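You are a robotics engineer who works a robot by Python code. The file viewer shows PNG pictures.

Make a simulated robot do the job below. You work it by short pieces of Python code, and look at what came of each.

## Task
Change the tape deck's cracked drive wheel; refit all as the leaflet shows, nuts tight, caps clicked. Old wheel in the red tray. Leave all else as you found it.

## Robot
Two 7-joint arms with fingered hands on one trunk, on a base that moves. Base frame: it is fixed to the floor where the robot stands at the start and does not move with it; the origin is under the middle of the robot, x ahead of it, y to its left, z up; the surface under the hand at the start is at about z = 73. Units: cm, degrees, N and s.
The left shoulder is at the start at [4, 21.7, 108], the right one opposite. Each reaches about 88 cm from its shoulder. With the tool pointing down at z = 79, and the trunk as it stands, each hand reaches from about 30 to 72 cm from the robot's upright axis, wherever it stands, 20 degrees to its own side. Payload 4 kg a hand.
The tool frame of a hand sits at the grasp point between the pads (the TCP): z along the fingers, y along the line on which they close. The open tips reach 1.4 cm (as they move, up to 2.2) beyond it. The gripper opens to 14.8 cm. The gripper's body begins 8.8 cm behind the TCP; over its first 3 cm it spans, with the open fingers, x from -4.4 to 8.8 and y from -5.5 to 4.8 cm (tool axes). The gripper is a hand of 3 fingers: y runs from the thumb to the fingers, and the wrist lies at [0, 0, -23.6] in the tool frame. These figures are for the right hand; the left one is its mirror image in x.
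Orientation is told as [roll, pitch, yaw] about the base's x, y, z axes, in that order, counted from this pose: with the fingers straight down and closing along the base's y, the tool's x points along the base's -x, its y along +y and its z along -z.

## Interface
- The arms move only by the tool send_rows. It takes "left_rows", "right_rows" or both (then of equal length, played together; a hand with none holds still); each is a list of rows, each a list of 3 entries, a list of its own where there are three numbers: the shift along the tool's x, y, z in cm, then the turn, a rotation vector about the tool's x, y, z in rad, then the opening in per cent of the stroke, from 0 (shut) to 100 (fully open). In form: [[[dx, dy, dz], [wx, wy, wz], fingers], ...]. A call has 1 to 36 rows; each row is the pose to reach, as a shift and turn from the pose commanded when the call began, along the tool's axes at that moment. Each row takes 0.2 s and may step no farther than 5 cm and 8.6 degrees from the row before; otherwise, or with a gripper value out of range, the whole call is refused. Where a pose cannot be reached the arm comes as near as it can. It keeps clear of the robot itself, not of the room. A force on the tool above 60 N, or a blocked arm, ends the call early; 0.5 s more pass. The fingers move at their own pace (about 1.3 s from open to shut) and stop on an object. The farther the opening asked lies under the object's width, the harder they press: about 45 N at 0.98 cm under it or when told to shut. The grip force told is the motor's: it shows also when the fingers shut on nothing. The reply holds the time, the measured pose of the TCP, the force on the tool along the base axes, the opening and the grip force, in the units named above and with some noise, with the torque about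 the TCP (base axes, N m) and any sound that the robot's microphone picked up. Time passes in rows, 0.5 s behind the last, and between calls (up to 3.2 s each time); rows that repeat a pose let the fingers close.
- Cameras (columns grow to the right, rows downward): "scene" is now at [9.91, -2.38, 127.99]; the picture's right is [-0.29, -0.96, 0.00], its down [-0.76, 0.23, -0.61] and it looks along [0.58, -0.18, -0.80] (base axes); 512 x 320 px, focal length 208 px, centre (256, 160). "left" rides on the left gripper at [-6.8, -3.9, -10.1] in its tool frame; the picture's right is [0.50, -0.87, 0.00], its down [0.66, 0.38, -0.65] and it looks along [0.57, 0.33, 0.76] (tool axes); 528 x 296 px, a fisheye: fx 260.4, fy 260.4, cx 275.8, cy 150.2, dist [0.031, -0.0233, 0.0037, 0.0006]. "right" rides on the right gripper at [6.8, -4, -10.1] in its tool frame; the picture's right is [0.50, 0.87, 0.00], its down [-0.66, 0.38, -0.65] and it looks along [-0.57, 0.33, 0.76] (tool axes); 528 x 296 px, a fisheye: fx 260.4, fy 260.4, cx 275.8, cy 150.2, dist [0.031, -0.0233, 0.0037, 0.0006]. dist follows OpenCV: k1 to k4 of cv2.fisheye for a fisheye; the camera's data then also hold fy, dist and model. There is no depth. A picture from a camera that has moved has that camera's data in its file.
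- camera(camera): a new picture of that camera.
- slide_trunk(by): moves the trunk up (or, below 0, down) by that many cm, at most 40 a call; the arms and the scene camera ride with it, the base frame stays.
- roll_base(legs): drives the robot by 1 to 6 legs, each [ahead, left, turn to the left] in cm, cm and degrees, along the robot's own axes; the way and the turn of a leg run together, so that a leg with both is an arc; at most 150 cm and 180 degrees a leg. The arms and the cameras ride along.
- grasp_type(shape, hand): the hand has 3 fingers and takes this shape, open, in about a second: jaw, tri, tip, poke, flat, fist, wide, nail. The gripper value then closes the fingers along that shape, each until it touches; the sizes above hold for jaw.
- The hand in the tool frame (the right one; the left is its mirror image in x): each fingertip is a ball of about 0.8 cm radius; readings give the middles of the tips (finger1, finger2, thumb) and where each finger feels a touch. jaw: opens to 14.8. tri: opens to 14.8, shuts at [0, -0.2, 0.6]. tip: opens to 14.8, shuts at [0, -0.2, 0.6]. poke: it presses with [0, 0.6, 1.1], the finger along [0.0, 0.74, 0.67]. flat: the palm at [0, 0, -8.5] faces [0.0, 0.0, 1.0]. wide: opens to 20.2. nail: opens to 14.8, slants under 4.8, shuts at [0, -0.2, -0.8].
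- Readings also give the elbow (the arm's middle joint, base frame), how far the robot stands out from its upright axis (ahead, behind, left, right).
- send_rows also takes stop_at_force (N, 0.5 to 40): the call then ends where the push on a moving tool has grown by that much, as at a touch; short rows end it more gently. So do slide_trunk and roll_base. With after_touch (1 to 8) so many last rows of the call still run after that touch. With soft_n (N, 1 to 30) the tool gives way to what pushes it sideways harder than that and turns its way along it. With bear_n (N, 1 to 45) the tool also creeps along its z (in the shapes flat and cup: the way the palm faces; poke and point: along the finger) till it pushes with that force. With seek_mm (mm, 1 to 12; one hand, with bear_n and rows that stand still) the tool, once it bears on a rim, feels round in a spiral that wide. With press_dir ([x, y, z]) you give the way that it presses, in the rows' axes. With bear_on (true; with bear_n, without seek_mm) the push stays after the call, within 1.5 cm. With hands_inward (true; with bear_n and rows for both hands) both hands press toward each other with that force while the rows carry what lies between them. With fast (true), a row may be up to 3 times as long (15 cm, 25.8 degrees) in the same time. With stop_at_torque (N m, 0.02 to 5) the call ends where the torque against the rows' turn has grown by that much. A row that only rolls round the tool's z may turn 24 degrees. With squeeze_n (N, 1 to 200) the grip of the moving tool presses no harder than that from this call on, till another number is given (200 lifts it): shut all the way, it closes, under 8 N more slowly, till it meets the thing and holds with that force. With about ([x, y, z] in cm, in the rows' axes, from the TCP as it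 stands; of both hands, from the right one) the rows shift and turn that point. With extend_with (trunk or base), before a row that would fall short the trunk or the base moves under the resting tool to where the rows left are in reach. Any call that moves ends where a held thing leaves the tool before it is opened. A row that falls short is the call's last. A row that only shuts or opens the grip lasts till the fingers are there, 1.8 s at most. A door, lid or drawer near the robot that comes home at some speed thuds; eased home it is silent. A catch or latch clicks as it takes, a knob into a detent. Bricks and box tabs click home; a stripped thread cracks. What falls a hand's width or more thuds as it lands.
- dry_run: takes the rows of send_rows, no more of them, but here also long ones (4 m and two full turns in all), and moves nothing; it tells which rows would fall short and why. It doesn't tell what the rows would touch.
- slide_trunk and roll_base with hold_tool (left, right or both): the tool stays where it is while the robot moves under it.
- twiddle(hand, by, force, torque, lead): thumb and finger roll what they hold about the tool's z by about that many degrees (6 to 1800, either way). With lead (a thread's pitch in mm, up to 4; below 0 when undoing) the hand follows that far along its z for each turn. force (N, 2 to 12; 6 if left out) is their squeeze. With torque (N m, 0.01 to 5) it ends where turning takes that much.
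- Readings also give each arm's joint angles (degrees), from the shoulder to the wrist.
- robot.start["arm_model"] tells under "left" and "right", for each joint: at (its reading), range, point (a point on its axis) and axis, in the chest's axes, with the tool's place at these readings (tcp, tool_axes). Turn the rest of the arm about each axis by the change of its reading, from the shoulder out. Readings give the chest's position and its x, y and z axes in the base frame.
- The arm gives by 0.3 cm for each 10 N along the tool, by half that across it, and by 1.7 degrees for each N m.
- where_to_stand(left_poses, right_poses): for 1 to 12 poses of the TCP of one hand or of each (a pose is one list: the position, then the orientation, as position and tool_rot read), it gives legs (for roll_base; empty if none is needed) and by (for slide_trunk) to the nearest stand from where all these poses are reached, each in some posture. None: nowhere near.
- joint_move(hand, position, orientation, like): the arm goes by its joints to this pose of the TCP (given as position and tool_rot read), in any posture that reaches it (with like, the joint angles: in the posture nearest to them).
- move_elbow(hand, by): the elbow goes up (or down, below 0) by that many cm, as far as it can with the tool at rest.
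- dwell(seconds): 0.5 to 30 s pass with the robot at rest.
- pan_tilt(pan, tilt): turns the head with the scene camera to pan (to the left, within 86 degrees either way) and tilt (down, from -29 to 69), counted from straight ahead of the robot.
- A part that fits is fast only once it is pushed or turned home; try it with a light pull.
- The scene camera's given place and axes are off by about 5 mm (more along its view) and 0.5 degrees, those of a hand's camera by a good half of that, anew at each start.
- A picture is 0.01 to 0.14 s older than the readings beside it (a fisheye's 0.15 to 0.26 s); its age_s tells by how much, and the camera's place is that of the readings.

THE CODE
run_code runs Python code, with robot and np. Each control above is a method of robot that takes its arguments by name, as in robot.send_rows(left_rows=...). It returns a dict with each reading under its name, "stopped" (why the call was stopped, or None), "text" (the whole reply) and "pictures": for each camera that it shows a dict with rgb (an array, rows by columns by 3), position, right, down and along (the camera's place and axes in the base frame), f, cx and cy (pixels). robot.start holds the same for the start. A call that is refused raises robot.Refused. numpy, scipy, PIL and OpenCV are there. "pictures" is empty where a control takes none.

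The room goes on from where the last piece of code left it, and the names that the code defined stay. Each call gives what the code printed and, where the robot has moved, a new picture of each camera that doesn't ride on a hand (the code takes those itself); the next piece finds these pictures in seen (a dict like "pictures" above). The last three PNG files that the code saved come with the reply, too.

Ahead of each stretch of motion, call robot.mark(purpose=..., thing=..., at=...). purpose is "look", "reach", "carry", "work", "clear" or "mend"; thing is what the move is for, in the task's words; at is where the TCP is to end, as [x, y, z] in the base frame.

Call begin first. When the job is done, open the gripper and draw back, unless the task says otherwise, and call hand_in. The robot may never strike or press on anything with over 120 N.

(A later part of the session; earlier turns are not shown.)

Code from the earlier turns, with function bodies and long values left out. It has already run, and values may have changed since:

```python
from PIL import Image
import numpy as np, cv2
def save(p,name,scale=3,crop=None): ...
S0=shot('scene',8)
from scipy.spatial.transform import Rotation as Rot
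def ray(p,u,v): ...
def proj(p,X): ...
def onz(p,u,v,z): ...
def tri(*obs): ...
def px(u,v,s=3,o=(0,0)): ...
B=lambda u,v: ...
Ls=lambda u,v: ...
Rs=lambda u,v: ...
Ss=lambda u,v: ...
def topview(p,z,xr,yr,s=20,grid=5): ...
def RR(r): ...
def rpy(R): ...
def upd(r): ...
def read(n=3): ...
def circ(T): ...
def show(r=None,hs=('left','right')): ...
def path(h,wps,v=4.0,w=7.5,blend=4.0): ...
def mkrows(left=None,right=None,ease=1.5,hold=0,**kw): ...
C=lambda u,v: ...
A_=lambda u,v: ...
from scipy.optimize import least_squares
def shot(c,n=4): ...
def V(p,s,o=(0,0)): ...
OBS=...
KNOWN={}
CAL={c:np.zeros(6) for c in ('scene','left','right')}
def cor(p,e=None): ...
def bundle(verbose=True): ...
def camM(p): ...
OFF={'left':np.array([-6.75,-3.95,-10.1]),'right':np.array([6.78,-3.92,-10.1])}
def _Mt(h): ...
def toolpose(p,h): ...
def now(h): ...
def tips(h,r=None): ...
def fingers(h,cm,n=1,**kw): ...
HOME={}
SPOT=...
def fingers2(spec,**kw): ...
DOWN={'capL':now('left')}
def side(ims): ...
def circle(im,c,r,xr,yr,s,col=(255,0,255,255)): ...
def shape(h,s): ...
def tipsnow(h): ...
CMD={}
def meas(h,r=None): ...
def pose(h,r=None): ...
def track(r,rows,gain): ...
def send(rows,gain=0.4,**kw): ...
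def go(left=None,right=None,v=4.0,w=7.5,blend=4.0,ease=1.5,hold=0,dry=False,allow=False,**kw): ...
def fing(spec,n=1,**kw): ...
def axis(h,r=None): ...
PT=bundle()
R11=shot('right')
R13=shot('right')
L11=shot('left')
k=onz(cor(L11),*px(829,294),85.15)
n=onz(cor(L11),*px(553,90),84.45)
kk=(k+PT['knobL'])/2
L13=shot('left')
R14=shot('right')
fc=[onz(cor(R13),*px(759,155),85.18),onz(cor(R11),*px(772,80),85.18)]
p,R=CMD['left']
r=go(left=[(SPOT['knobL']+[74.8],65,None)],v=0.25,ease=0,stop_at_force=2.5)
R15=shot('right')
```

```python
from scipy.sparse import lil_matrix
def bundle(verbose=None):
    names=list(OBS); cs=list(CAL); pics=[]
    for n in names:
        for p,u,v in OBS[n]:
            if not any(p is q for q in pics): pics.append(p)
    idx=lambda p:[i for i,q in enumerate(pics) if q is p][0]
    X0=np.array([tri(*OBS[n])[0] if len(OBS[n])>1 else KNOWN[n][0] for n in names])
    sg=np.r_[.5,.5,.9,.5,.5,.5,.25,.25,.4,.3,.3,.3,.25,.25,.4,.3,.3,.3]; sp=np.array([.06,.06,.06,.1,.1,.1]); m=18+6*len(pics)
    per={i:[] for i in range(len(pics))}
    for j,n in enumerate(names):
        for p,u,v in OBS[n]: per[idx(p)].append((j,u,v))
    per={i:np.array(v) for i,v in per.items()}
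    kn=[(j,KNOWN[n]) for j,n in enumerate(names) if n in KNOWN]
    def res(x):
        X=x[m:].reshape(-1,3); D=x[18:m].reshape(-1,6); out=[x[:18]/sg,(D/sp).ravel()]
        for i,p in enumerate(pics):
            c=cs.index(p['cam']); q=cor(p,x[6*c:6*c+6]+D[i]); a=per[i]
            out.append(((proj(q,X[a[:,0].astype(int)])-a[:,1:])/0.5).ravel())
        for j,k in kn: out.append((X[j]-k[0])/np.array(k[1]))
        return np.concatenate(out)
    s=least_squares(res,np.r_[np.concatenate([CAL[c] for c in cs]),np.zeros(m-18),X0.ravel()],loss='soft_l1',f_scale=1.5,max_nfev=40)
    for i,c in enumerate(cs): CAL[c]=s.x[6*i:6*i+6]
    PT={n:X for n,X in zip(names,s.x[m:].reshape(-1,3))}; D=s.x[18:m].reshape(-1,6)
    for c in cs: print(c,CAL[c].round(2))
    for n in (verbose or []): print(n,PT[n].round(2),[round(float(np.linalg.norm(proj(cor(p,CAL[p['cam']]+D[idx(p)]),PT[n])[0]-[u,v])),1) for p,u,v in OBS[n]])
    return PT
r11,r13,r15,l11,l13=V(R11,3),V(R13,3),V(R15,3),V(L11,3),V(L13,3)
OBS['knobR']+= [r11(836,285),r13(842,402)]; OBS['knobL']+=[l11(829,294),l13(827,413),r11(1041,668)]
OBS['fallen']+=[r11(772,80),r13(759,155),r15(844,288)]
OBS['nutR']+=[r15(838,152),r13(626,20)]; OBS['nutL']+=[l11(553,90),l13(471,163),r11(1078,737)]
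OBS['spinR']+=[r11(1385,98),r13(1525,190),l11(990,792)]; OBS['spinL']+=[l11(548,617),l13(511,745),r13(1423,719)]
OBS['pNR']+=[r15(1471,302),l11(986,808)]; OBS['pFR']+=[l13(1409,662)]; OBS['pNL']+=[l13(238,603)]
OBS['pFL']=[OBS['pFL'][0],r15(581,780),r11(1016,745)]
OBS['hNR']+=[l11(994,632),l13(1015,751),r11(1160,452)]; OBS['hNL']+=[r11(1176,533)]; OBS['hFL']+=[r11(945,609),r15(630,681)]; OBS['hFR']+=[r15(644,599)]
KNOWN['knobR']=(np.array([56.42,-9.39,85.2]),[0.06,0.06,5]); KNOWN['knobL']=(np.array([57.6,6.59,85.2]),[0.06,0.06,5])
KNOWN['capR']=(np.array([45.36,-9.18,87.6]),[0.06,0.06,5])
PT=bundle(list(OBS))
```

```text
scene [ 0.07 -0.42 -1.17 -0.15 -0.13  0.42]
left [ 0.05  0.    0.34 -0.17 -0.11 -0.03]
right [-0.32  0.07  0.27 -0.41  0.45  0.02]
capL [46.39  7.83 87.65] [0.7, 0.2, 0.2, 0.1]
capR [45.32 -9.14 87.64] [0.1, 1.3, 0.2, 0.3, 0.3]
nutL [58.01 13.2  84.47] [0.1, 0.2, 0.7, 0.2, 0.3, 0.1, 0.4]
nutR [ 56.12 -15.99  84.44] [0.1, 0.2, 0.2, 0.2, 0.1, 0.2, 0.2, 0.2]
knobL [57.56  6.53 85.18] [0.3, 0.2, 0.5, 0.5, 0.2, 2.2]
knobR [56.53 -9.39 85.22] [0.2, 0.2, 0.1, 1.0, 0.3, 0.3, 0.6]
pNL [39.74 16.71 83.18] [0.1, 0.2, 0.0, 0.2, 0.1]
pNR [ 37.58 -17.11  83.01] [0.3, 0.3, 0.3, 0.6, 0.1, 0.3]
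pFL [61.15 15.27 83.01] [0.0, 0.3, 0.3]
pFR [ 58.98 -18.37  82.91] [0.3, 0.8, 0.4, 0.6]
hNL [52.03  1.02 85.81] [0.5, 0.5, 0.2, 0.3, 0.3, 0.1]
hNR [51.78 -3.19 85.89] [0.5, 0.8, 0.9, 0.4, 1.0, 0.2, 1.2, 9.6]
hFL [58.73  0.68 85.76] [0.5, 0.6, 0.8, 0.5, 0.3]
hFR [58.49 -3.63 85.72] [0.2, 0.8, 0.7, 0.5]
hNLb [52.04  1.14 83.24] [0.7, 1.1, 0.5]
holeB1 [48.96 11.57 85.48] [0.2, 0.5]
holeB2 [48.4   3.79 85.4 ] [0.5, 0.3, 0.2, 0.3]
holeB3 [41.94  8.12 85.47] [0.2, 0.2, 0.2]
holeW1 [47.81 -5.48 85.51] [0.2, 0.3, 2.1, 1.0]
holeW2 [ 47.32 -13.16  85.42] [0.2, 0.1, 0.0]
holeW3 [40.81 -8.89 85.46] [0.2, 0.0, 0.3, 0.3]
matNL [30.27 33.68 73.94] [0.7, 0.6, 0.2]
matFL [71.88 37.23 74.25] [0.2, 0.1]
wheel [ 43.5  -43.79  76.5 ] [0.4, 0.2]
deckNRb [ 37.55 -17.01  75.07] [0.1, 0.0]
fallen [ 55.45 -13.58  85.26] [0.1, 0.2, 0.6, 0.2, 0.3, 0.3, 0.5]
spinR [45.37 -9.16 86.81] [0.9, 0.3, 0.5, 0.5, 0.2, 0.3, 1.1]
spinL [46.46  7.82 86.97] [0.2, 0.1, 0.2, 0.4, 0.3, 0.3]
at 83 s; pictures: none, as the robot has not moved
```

```python
OBS['hNR'].pop()
DOWN['knobL']=meas('left')
robot.mark(purpose='clear',thing='left knob',at=[63,25.5,80])
fing({'left':3.9})
p,R=CMD['left']
robot.mark(purpose='mend',thing='fallen red cap',at=[55.4,-13.42,85.2])
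r=go(right=[([55.4,-13.42,87],75,None),([55.4,-13.42,85.2],75,None)],left=[(p+[0,0,3.5],None,None)],v=0.5,ease=1,blend=0.5,stop_at_force=3)
assert r['stopped'] is None
r=fing({'right':0},squeeze_n=7)
axis('right'); R16=shot('right'); save(R16,'a.png'); L14=shot('left')
```

```text
t 83.9 stopped: None
  left [63.09, 25.51, 76.25] [-0.2, 0.0, 65.0] F [-0.7, 0.2, 0.0] M [0.0, -0.01, -0.02] w 3.8 g 0.1 tips [[-2.37, 1.27, 0.62], [2.37, 1.35, 0.55], [0.0, -2.74, 0.6]]
  | left_mean force: [0.04, 0.22, 0.38]
  | right_mean force: [0.03, 0.01, 0.02]
  | left joints allow a turn about the tool's z of: [150.0, -210.0]
t 86.0 stopped: None
  left [62.92, 25.54, 79.53] [-0.2, 0.0, 65.0] F [0.0, 0.4, 0.4] M [-0.03, -0.02, 0.01] w 3.8 g 0.1 tips [[-2.37, 1.27, 0.62], [2.37, 1.35, 0.55], [0.0, -2.74, 0.6]]
  right [55.31, -13.35, 85.05] [0.2, 0.3, 74.9] F [0.0, -0.5, 0.2] M [0.01, 0.0, -0.02] w 3.48 g 0.1 tips [[2.2, 1.19, 0.61], [-2.1, 1.29, 0.62], [0.03, -2.5, 0.63]]
  | left joints allow a turn about the tool's z of: [150.0, -210.0]
  | right joints allow a turn about the tool's z of: [150.0, -210.0]
t 87.2 stopped: None
  right [55.31, -13.36, 85.02] [0.2, 0.3, 74.9] F [0.2, 0.8, -0.3] M [0.01, 0.04, -0.01] w 2.08 g 6.8 tips [[1.52, 0.71, 0.44], [-1.48, 0.8, 0.57], [-0.02, -1.85, 0.55]]
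  | left_mean force: [0.07, -0.2, 0.1]
  | right_mean force: [-0.05, -0.22, 0.25]
  | right_touch: [[1.06, 0.75, 0.48], [-0.94, 0.55, 0.62], [-0.06, -1.21, 0.48]]
  | right joints allow a turn about the tool's z of: [150.0, -210.0]
right TCP [ 55.39 -13.42  85.12] [ 0.2  0.3 74.9] centre in tool [-0.01 -0.12] dia 1.87 axis [ 55.5  -13.45  84.6 ]
at 87 s; pictures: scene, a.png
```

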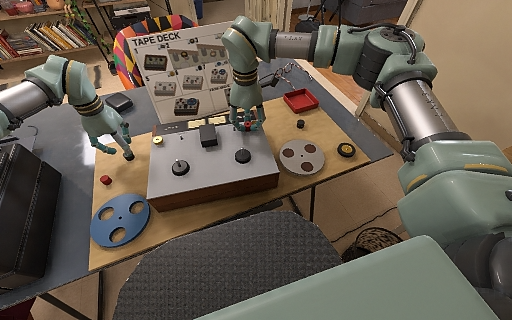

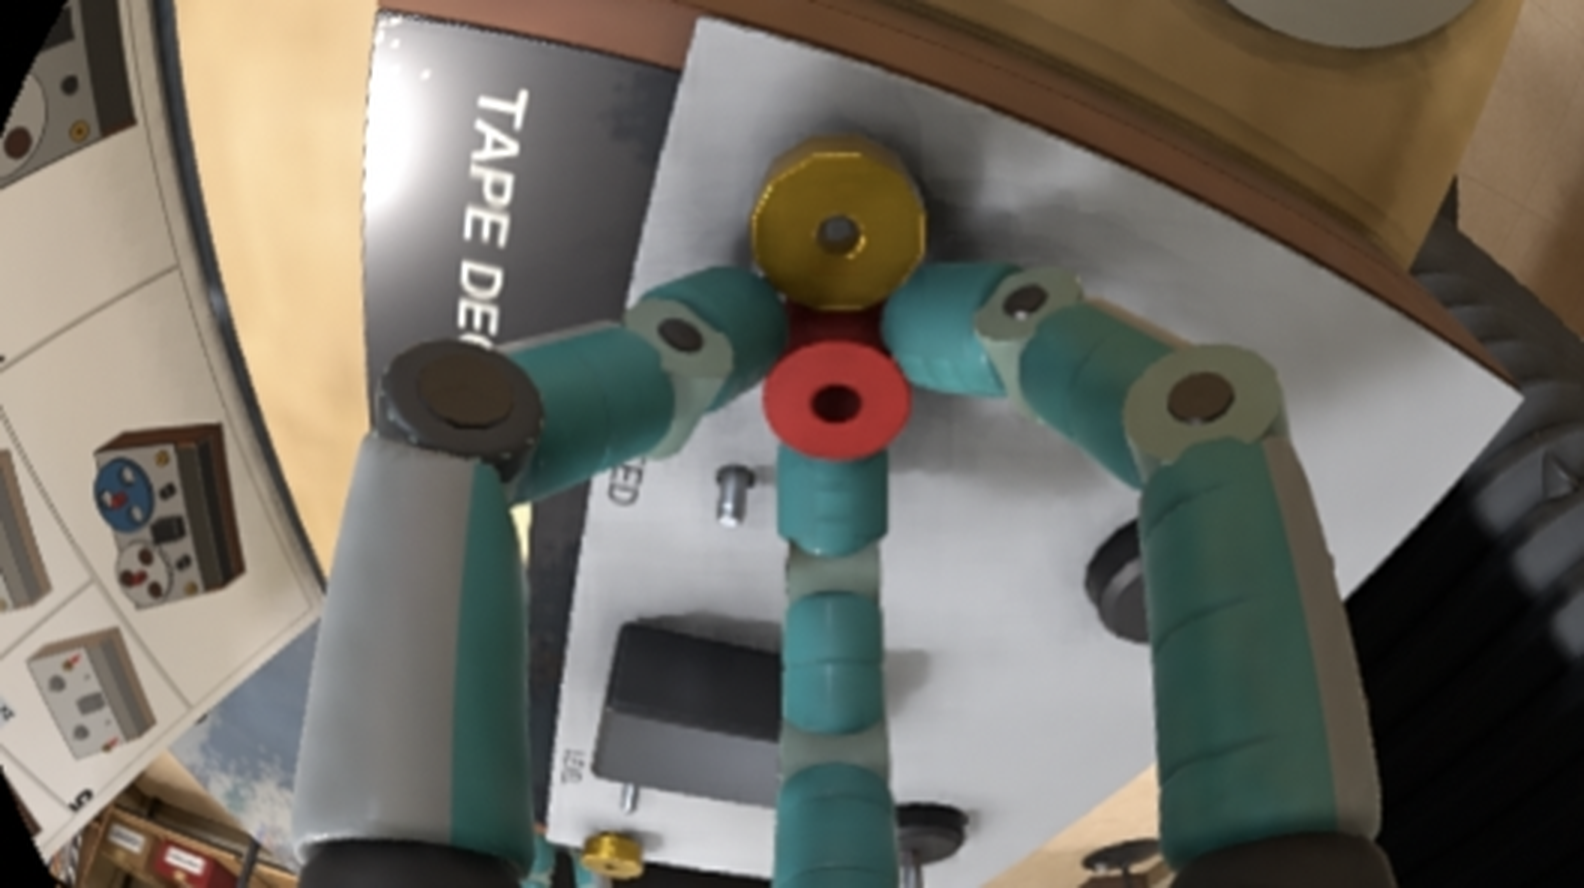

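```python
Rx=lambda a:Rot.from_euler('x',a,degrees=True)
RhR=Rx(90)*RR(90); RhL=Rx(-90)*RR(30)
p,R=CMD['right']; q,Q=CMD['left']
kw=dict(right=[(p+[0,0,5],None,None,2),([53,-10,97],Rx(35)*RR(80),None),([48,-1,101],RhR,None)],left=[(q+[-1,0,12],None,None),([55,16,98],Rx(-35)*RR(50),None),([48,5,101],RhL,3.9)],v=3,w=7,blend=3,ease=2)
r=go(**kw,dry=True)
```

```text
20 rows; every row is in reach
left fingertips at the last pose, as now bent (base frame): [[49.4, 4.4, 98.7], [45.2, 4.4, 101.0], [49.3, 4.4, 103.4]]
right fingertips at the last pose, as now bent (base frame): [[47.2, -0.5, 99.5], [47.1, -0.4, 102.4], [49.7, -0.5, 101.0]]
at 87 s; pictures: scene
```

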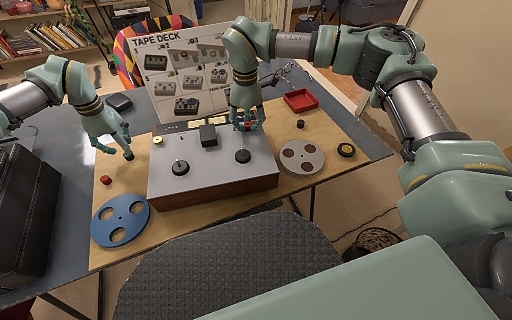

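```python
robot.mark(purpose='mend',thing='fallen red cap',at=[48,-1,101])
r=go(**kw,hold=1)
print(r['left_elbow'],r['right_elbow'],r['left_joint angles'],r['right_joint angles'])
axis('right'); print(meas('left')[0])
L15=shot('left');R17=shot('right'); save(L15,'a.png');save(R17,'b.png');save(shot('scene'),'c.png',8,(130,30,300,160))
```

```text
t 92.9 stopped: None
  left [47.8, 4.95, 101.35] [-89.7, 29.9, 0.2] F [-0.2, 0.0, 0.2] M [-0.03, -0.01, -0.02] w 3.78 g 0.2 tips [[-2.37, 1.27, 0.62], [2.37, 1.35, 0.55], [-0.01, -2.82, 0.53]]
  right [47.94, -0.91, 100.97] [-149.1, -89.6, -120.9] F [0.2, -0.4, -0.2] M [0.03, -0.01, 0.02] w 2.07 g 7.7 tips [[1.5, 0.94, 0.54], [-1.48, 0.8, 0.57], [-0.03, -1.69, 0.4]]
  | right_touch: [[0.99, 0.72, 0.59], [-0.93, 0.64, 0.56], [-0.05, -1.16, 0.52]]
  | left joints allow a turn about the tool's z of: [130.0, -300.0]
  | right joints allow a turn about the tool's z of: [250.0, -190.0]
  | the left forearm leant on something, up to 52 N
  | hardest press of base, trunk or arm so far: 52 N
[27.06, 45.05, 92.25] [28.8, -40.97, 89.35] [51.6, 43.5, -43.8, 104.2, -59.4, 57.3, -45.8] [48.7, 35.1, -39.2, 104.9, -71.6, 57.7, 22.3]
right TCP [ 47.97  -0.9  100.99] [-153.6  -89.6 -116.4] centre in tool [0.05 0.02] dia 1.83 axis [ 47.94  -0.4  100.94]
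[ 47.81193864   4.91742312 101.3080477 ]
at 93 s; hardest press of base, trunk or arm so far: 52 N; pictures: scene, a.png, b.png, c.png
```

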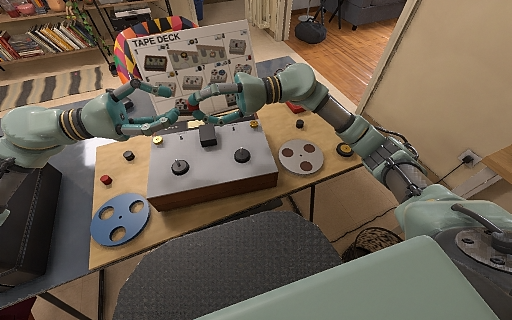

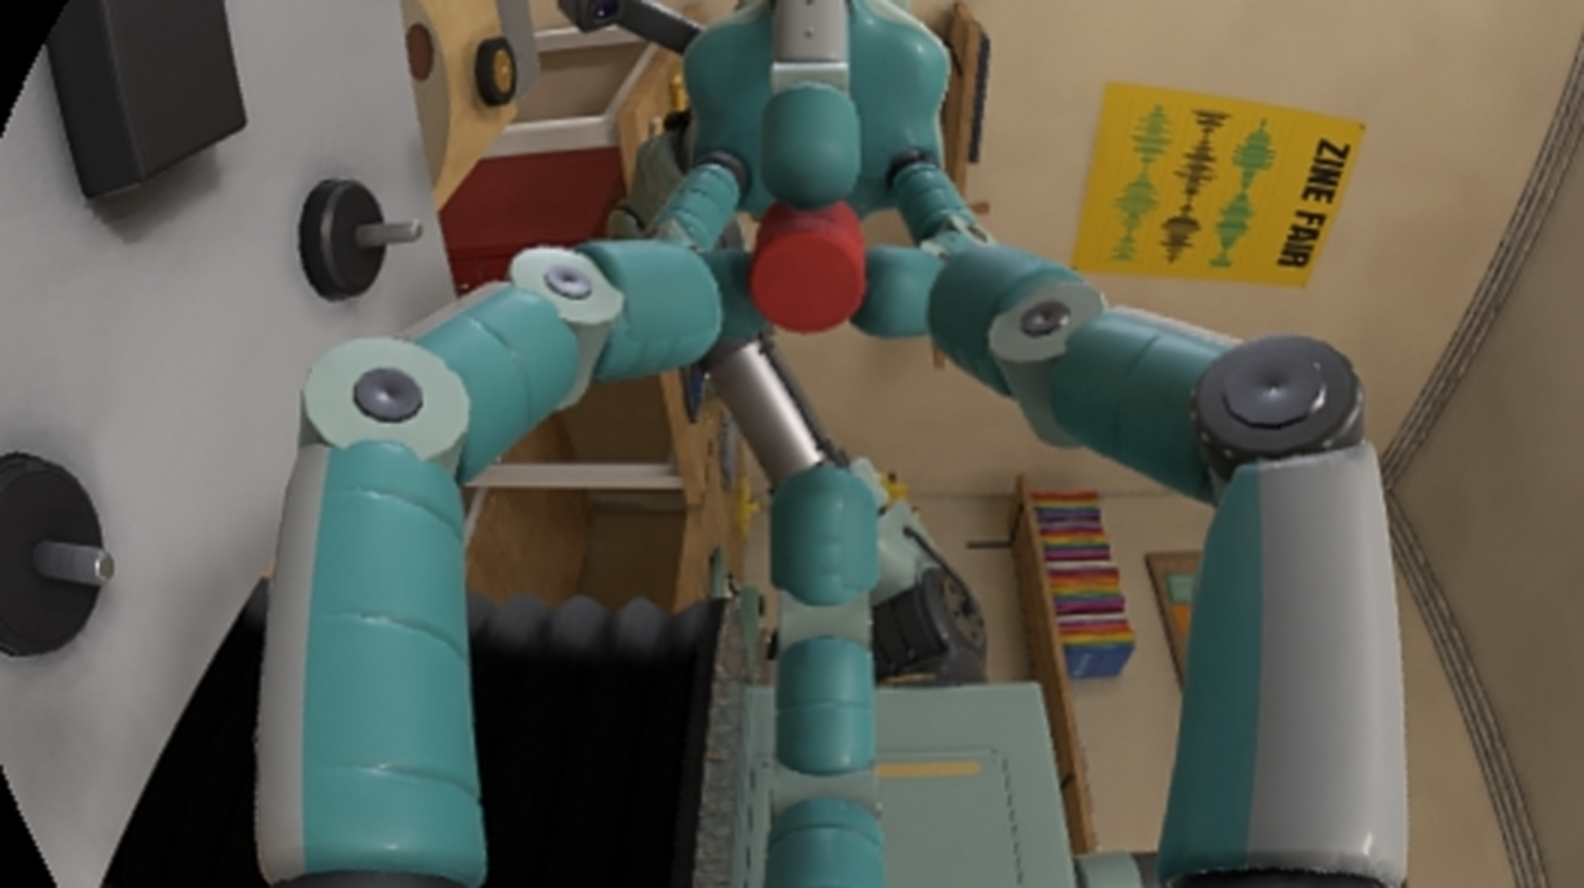

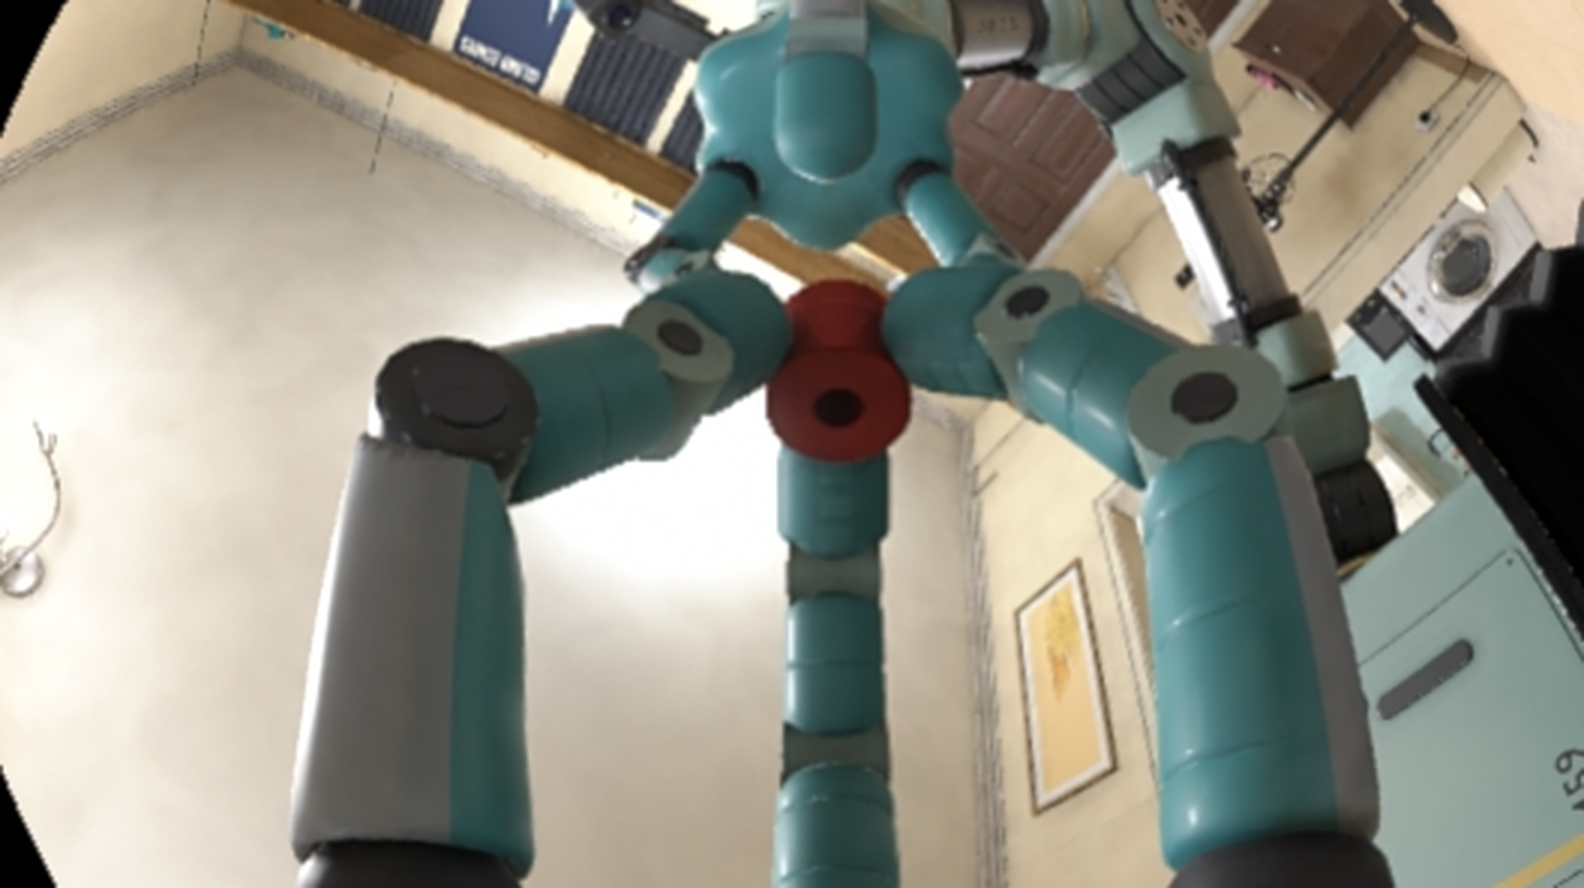

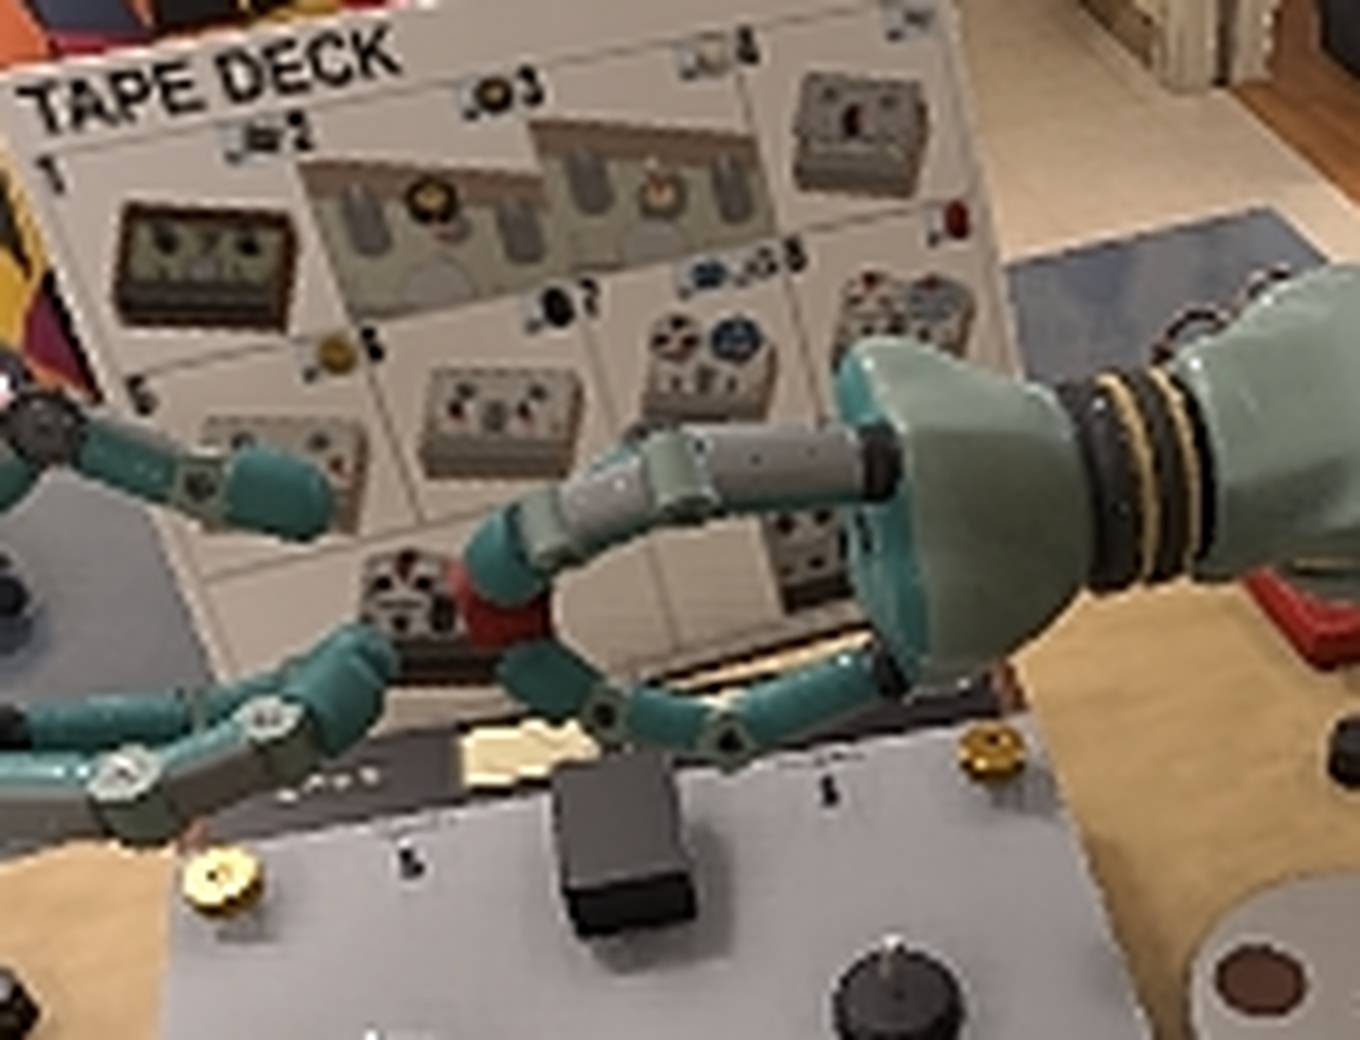

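```python
robot.mark(purpose='mend',thing='left forearm off the printer',at=[48,5,101])
r=upd(robot.move_elbow(hand='left',by=14)); show(r); print(r['left_elbow'],r['left_joint angles'])
for h in OFF: print(h,meas(h)[0].round(2),CMD[h][0].round(2))
S6=shot('scene',6)
a=Image.fromarray(S0['rgb']).crop((0,110,130,320)).resize((650,1050),Image.LANCZOS); b=Image.fromarray(S6['rgb']).crop((0,110,130,320)).resize((650,1050),Image.LANCZOS)
side([a,b]).save('a.png'); L15=shot('left'); save(L15,'b.png')
```

```text
t 94.8 stopped: None
  left [47.83, 4.99, 101.08] [-89.8, 30.3, -0.1] F [-0.7, 0.0, 0.0] M [-0.02, 0.0, -0.01] w 3.78 g 0.1 tips [[-2.37, 1.27, 0.62], [2.37, 1.35, 0.55], [-0.01, -2.82, 0.53]]
  right [48.07, -0.76, 100.84] [-170.2, -89.8, -99.8] F [-0.1, 0.2, 0.1] M [-0.02, 0.0, 0.01] w 2.07 g 6.9 tips [[1.5, 0.94, 0.54], [-1.48, 0.8, 0.57], [-0.03, -1.69, 0.4]]
  | right_touch: [[0.99, 0.68, 0.64], [-0.89, 0.6, 0.6], [-0.11, -1.21, 0.56]]
  | the left forearm leant on something, up to 31 N
  | hardest press of base, trunk or arm so far: 52 N
[28.56, 48.65, 106.19] [85.7, 52.1, -96.5, 104.7, -5.1, 44.1, -85.8]
left [ 47.84   4.92 101.02] [ 48.   5. 101.]
right [ 48.14  -0.72 100.82] [ 48.  -1. 101.]
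at 95 s; hardest press of base, trunk or arm so far: 52 N; pictures: scene, a.png, b.png
```

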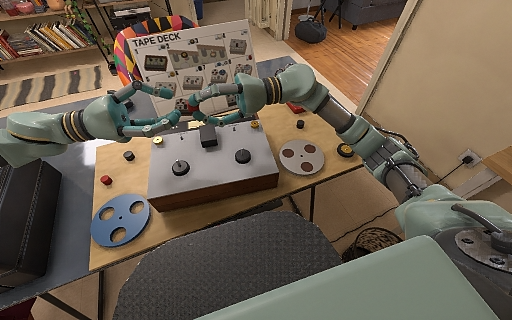

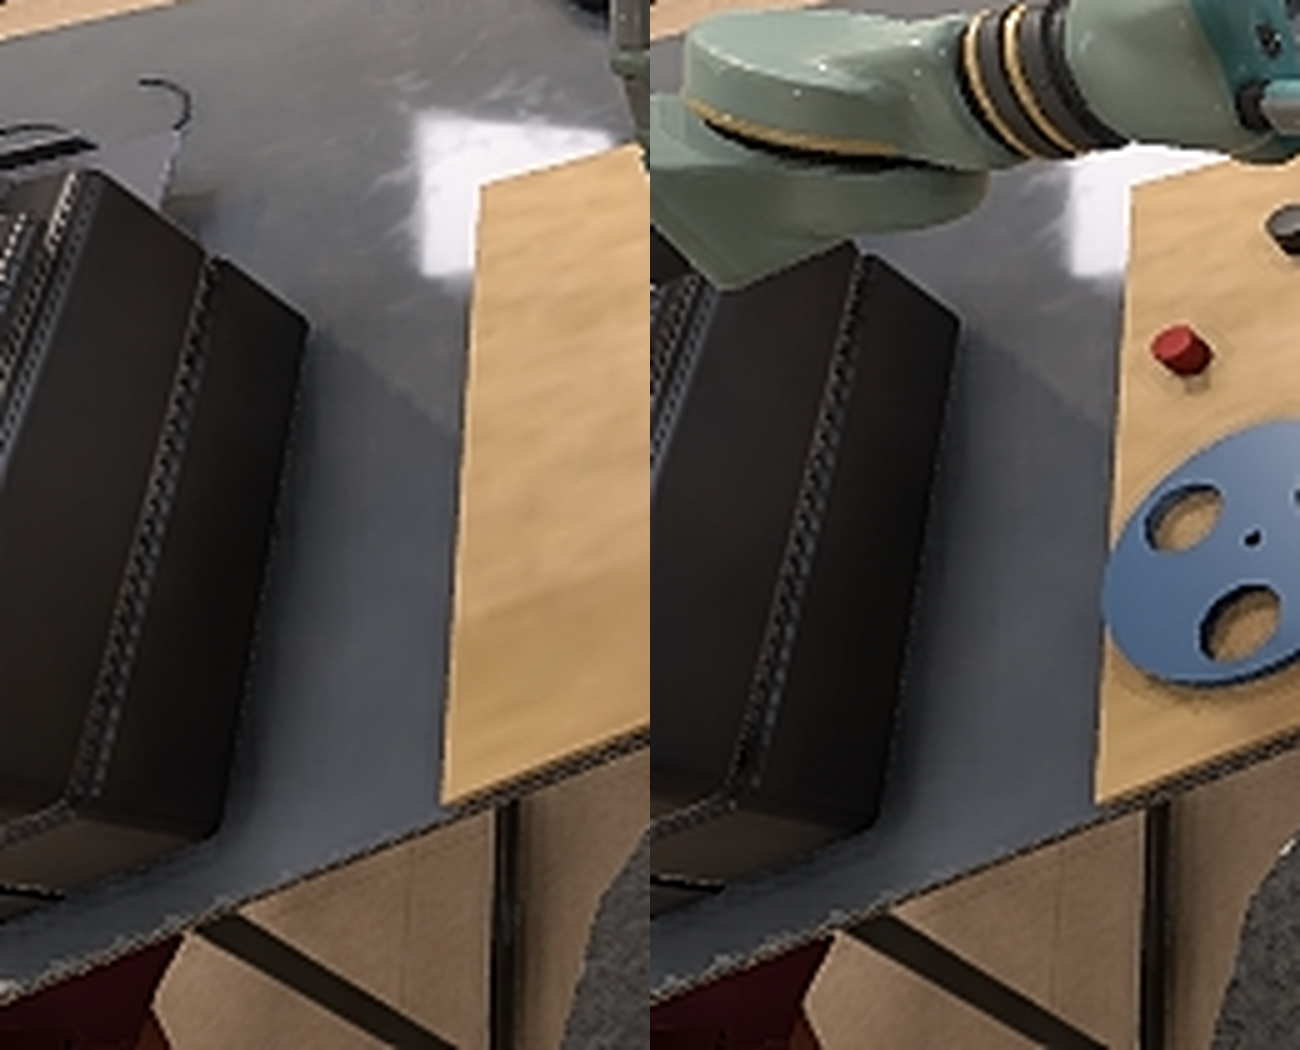

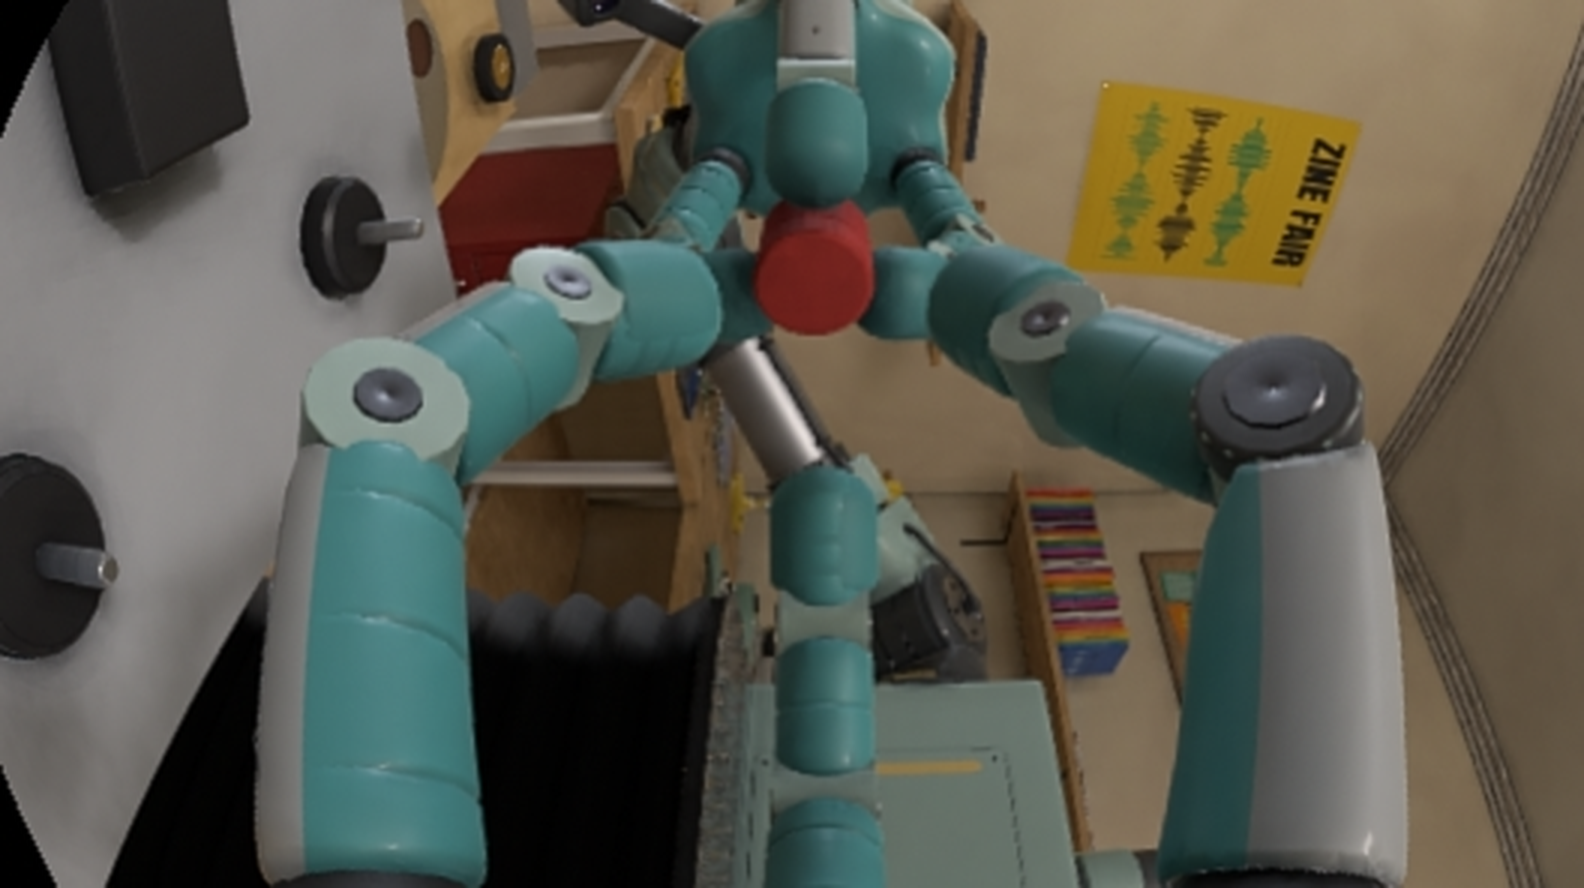

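```python
CMD['left']=meas('left'); CMD['right']=meas('right')
robot.mark(purpose='mend',thing='fallen red cap',at=[48.08,1.2,100.8])
r=go(left=[([48.08,3.5,100.8],RhL,None),([48.08,1.2,100.8],RhL,None)],v=0.6,ease=1,blend=0.5,stop_at_force=2.5)
print(r['left_elbow'],r['right_elbow'])
save(shot('left'),'a.png');save(shot('right'),'b.png')
```

```text
t 97.0 stopped: None
  left [48.24, 1.24, 100.93] [-90.1, 29.9, 0.3] F [0.0, -0.6, 0.2] M [0.02, 0.0, -0.02] w 3.78 g 0.1 tips [[-2.37, 1.27, 0.62], [2.37, 1.35, 0.55], [-0.01, -2.82, 0.53]]
  | right_touch: [[1.02, 0.78, 0.56], [-0.94, 0.45, 0.61], [-0.02, -1.11, 0.61]]
  | left joints allow a turn about the tool's z of: [130.0, -300.0]
  | hardest press of base, trunk or arm so far: 52 N
[30.77, 46.69, 105.66] [29.01, -41.22, 89.37]
at 97 s; hardest press of base, trunk or arm so far: 52 N; pictures: scene, a.png, b.png
```

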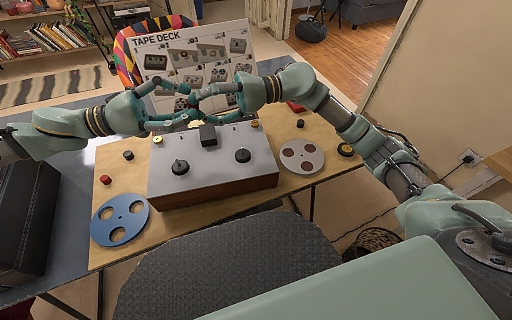

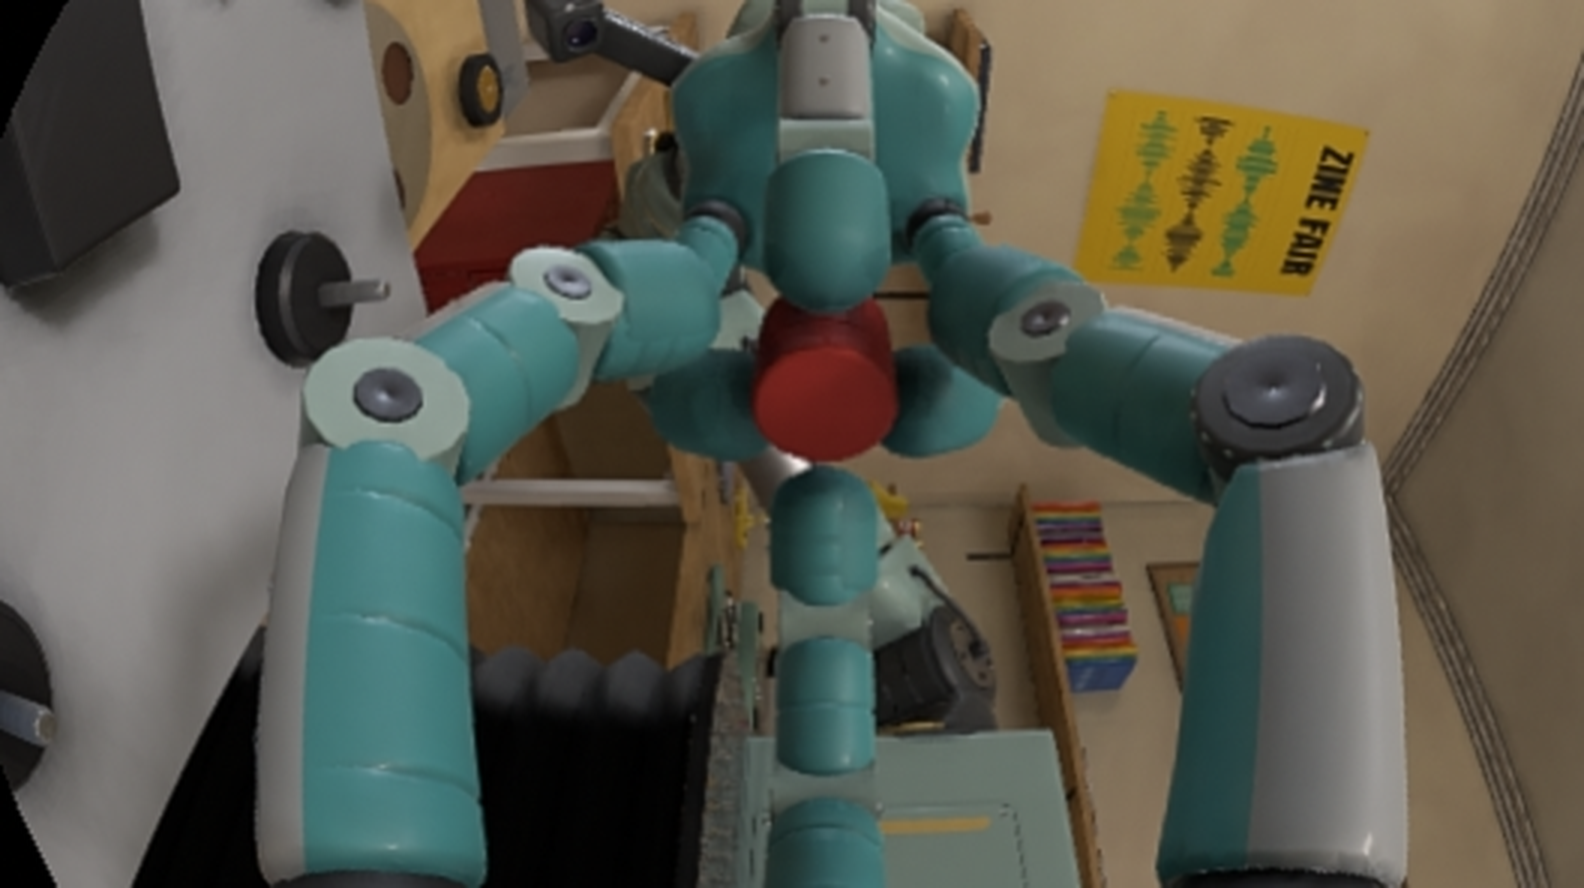

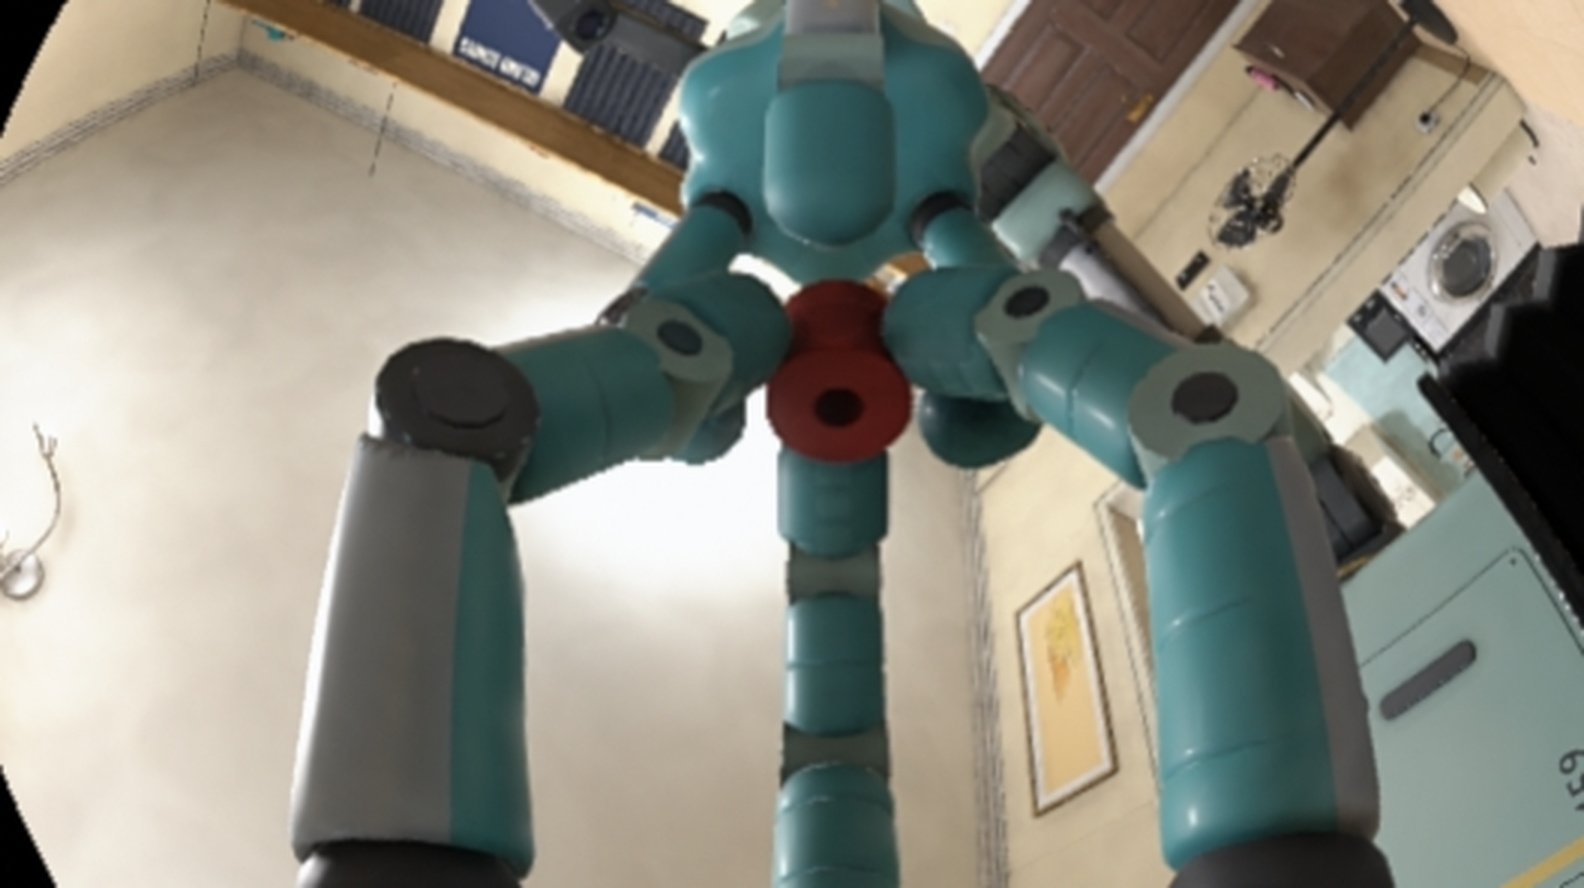

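```python
r=fing({'left':0},squeeze_n=7); axis('left')
save(shot('left'),'a.png')
```

```text
t 98.3 stopped: None
  left [48.22, 1.25, 100.94] [-90.1, 29.9, 0.3] F [-0.2, 0.3, 0.9] M [0.01, -0.02, 0.02] w 1.89 g 4.8 tips [[-1.51, 0.86, 0.61], [1.6, 1.06, 0.63], [-0.01, -1.71, 0.6]]
  | left_mean force: [0.09, 0.4, 0.16]
  | left_touch: [[-1.0, 0.58, 0.61], [1.09, 0.74, 0.72], [0.01, -1.14, 0.72]]
  | right_mean force: [-0.07, -0.02, -0.18]
  | right_touch: [[1.05, 0.76, 0.58], [-0.88, 0.54, 0.68], [-0.01, -1.19, 0.52]]
  | left joints allow a turn about the tool's z of: [130.0, -300.0]
  | hardest press of base, trunk or arm so far: 52 N
left TCP [ 48.27   1.2  100.87] [-90.1  29.8   0.3] centre in tool [0.1  0.08] dia 1.98 axis [ 48.15   0.58 100.85]
at 98 s; hardest press of base, trunk or arm so far: 52 N; pictures: scene, a.png
```

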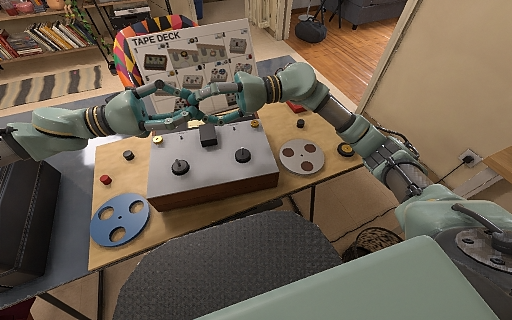

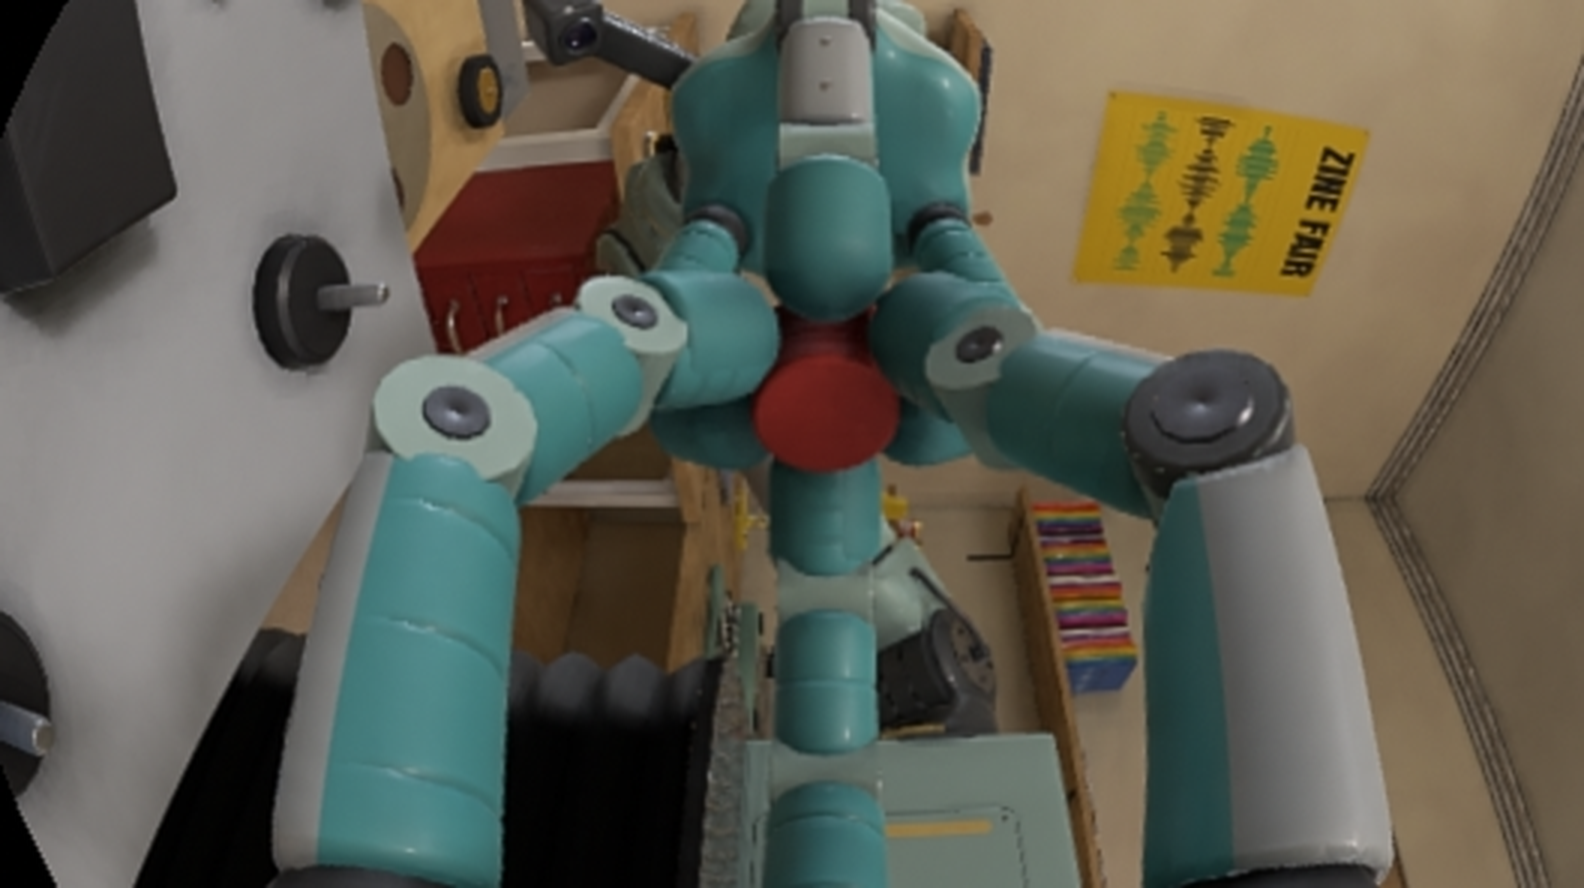

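```python
SPOT['nutR']=[58.7,-27]
robot.mark(purpose='mend',thing='fallen red cap',at=[56,20,100])
r=fing({'right':4.0})
print(r.get('left_touch'),r['left_gripper_force'])
p,R=CMD['right']; q,Q=CMD['left']
r=go(right=[(p+[0,-4,0],None,None,2),([54,-13,98],Rx(35)*RR(60),None),([56.12,-15.99,92],30,None)],left=[(q+[0,1.5,0],None,None,0.75),([53,10,102],Rx(-35)*RR(50),None),([58,22,98],65,None)],v=3,w=7,blend=2,ease=2)
print(r['left_elbow'],r['right_elbow'],r['left_joint angles'],r['right_joint angles'])
save(shot('left'),'a.png');R18=shot('right');save(R18,'b.png')
```

```text
t 100.3 stopped: None
  right [47.95, -0.93, 101.1] [-163.7, -89.8, -106.4] F [1.2, 0.2, 0.1] M [0.01, -0.01, 0.0] w 3.82 g 0.0 tips [[2.4, 1.41, 0.59], [-2.38, 1.32, 0.6], [-0.02, -2.8, 0.57]]
  | left_mean force: [-0.21, 0.34, 0.1]
  | left_touch: [[-0.99, 0.62, 0.67], [1.08, 0.66, 0.64], [0.04, -1.08, 0.75]]
  | right_mean force: [0.01, -0.13, -0.03]
  | right joints allow a turn about the tool's z of: [250.0, -190.0]
  | hardest press of base, trunk or arm so far: 52 N
[[-0.99, 0.62, 0.67], [1.08, 0.66, 0.64], [0.04, -1.08, 0.75]] 4.6
t 104.7 stopped: None
  left [57.94, 22.0, 98.03] [-0.2, 0.0, 64.9] F [-0.1, -1.0, -2.0] M [-0.03, -0.01, -0.02] w 1.85 g 4.8 tips [[-1.51, 0.86, 0.61], [1.52, 0.93, 0.59], [-0.01, -1.71, 0.6]]
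  right [56.08, -16.26, 92.1] [0.0, -0.2, 30.2] F [0.3, 0.2, 0.0] M [-0.03, 0.02, 0.02] w 3.83 g 0.1 tips [[2.4, 1.41, 0.59], [-2.38, 1.32, 0.6], [-0.02, -2.8, 0.57]]
  | left_touch: [[-1.05, 0.64, 0.6], [1.04, 0.68, 0.72], [0.0, -1.08, 0.55]]
  | left joints allow a turn about the tool's z of: [150.0, -190.0]
  | right joints allow a turn about the tool's z of: [120.0, -250.0]
  | hardest press of base, trunk or arm so far: 52 N
[33.35, 35.82, 125.13] [37.08, -36.79, 113.68] [123.8, 26.2, -128.4, 74.4, -83.6, 95.0, -19.1] [100.0, 29.3, -91.8, 83.2, -120.1, 115.2, 75.6]
at 105 s; hardest press of base, trunk or arm so far: 52 N; pictures: scene, a.png, b.png
```

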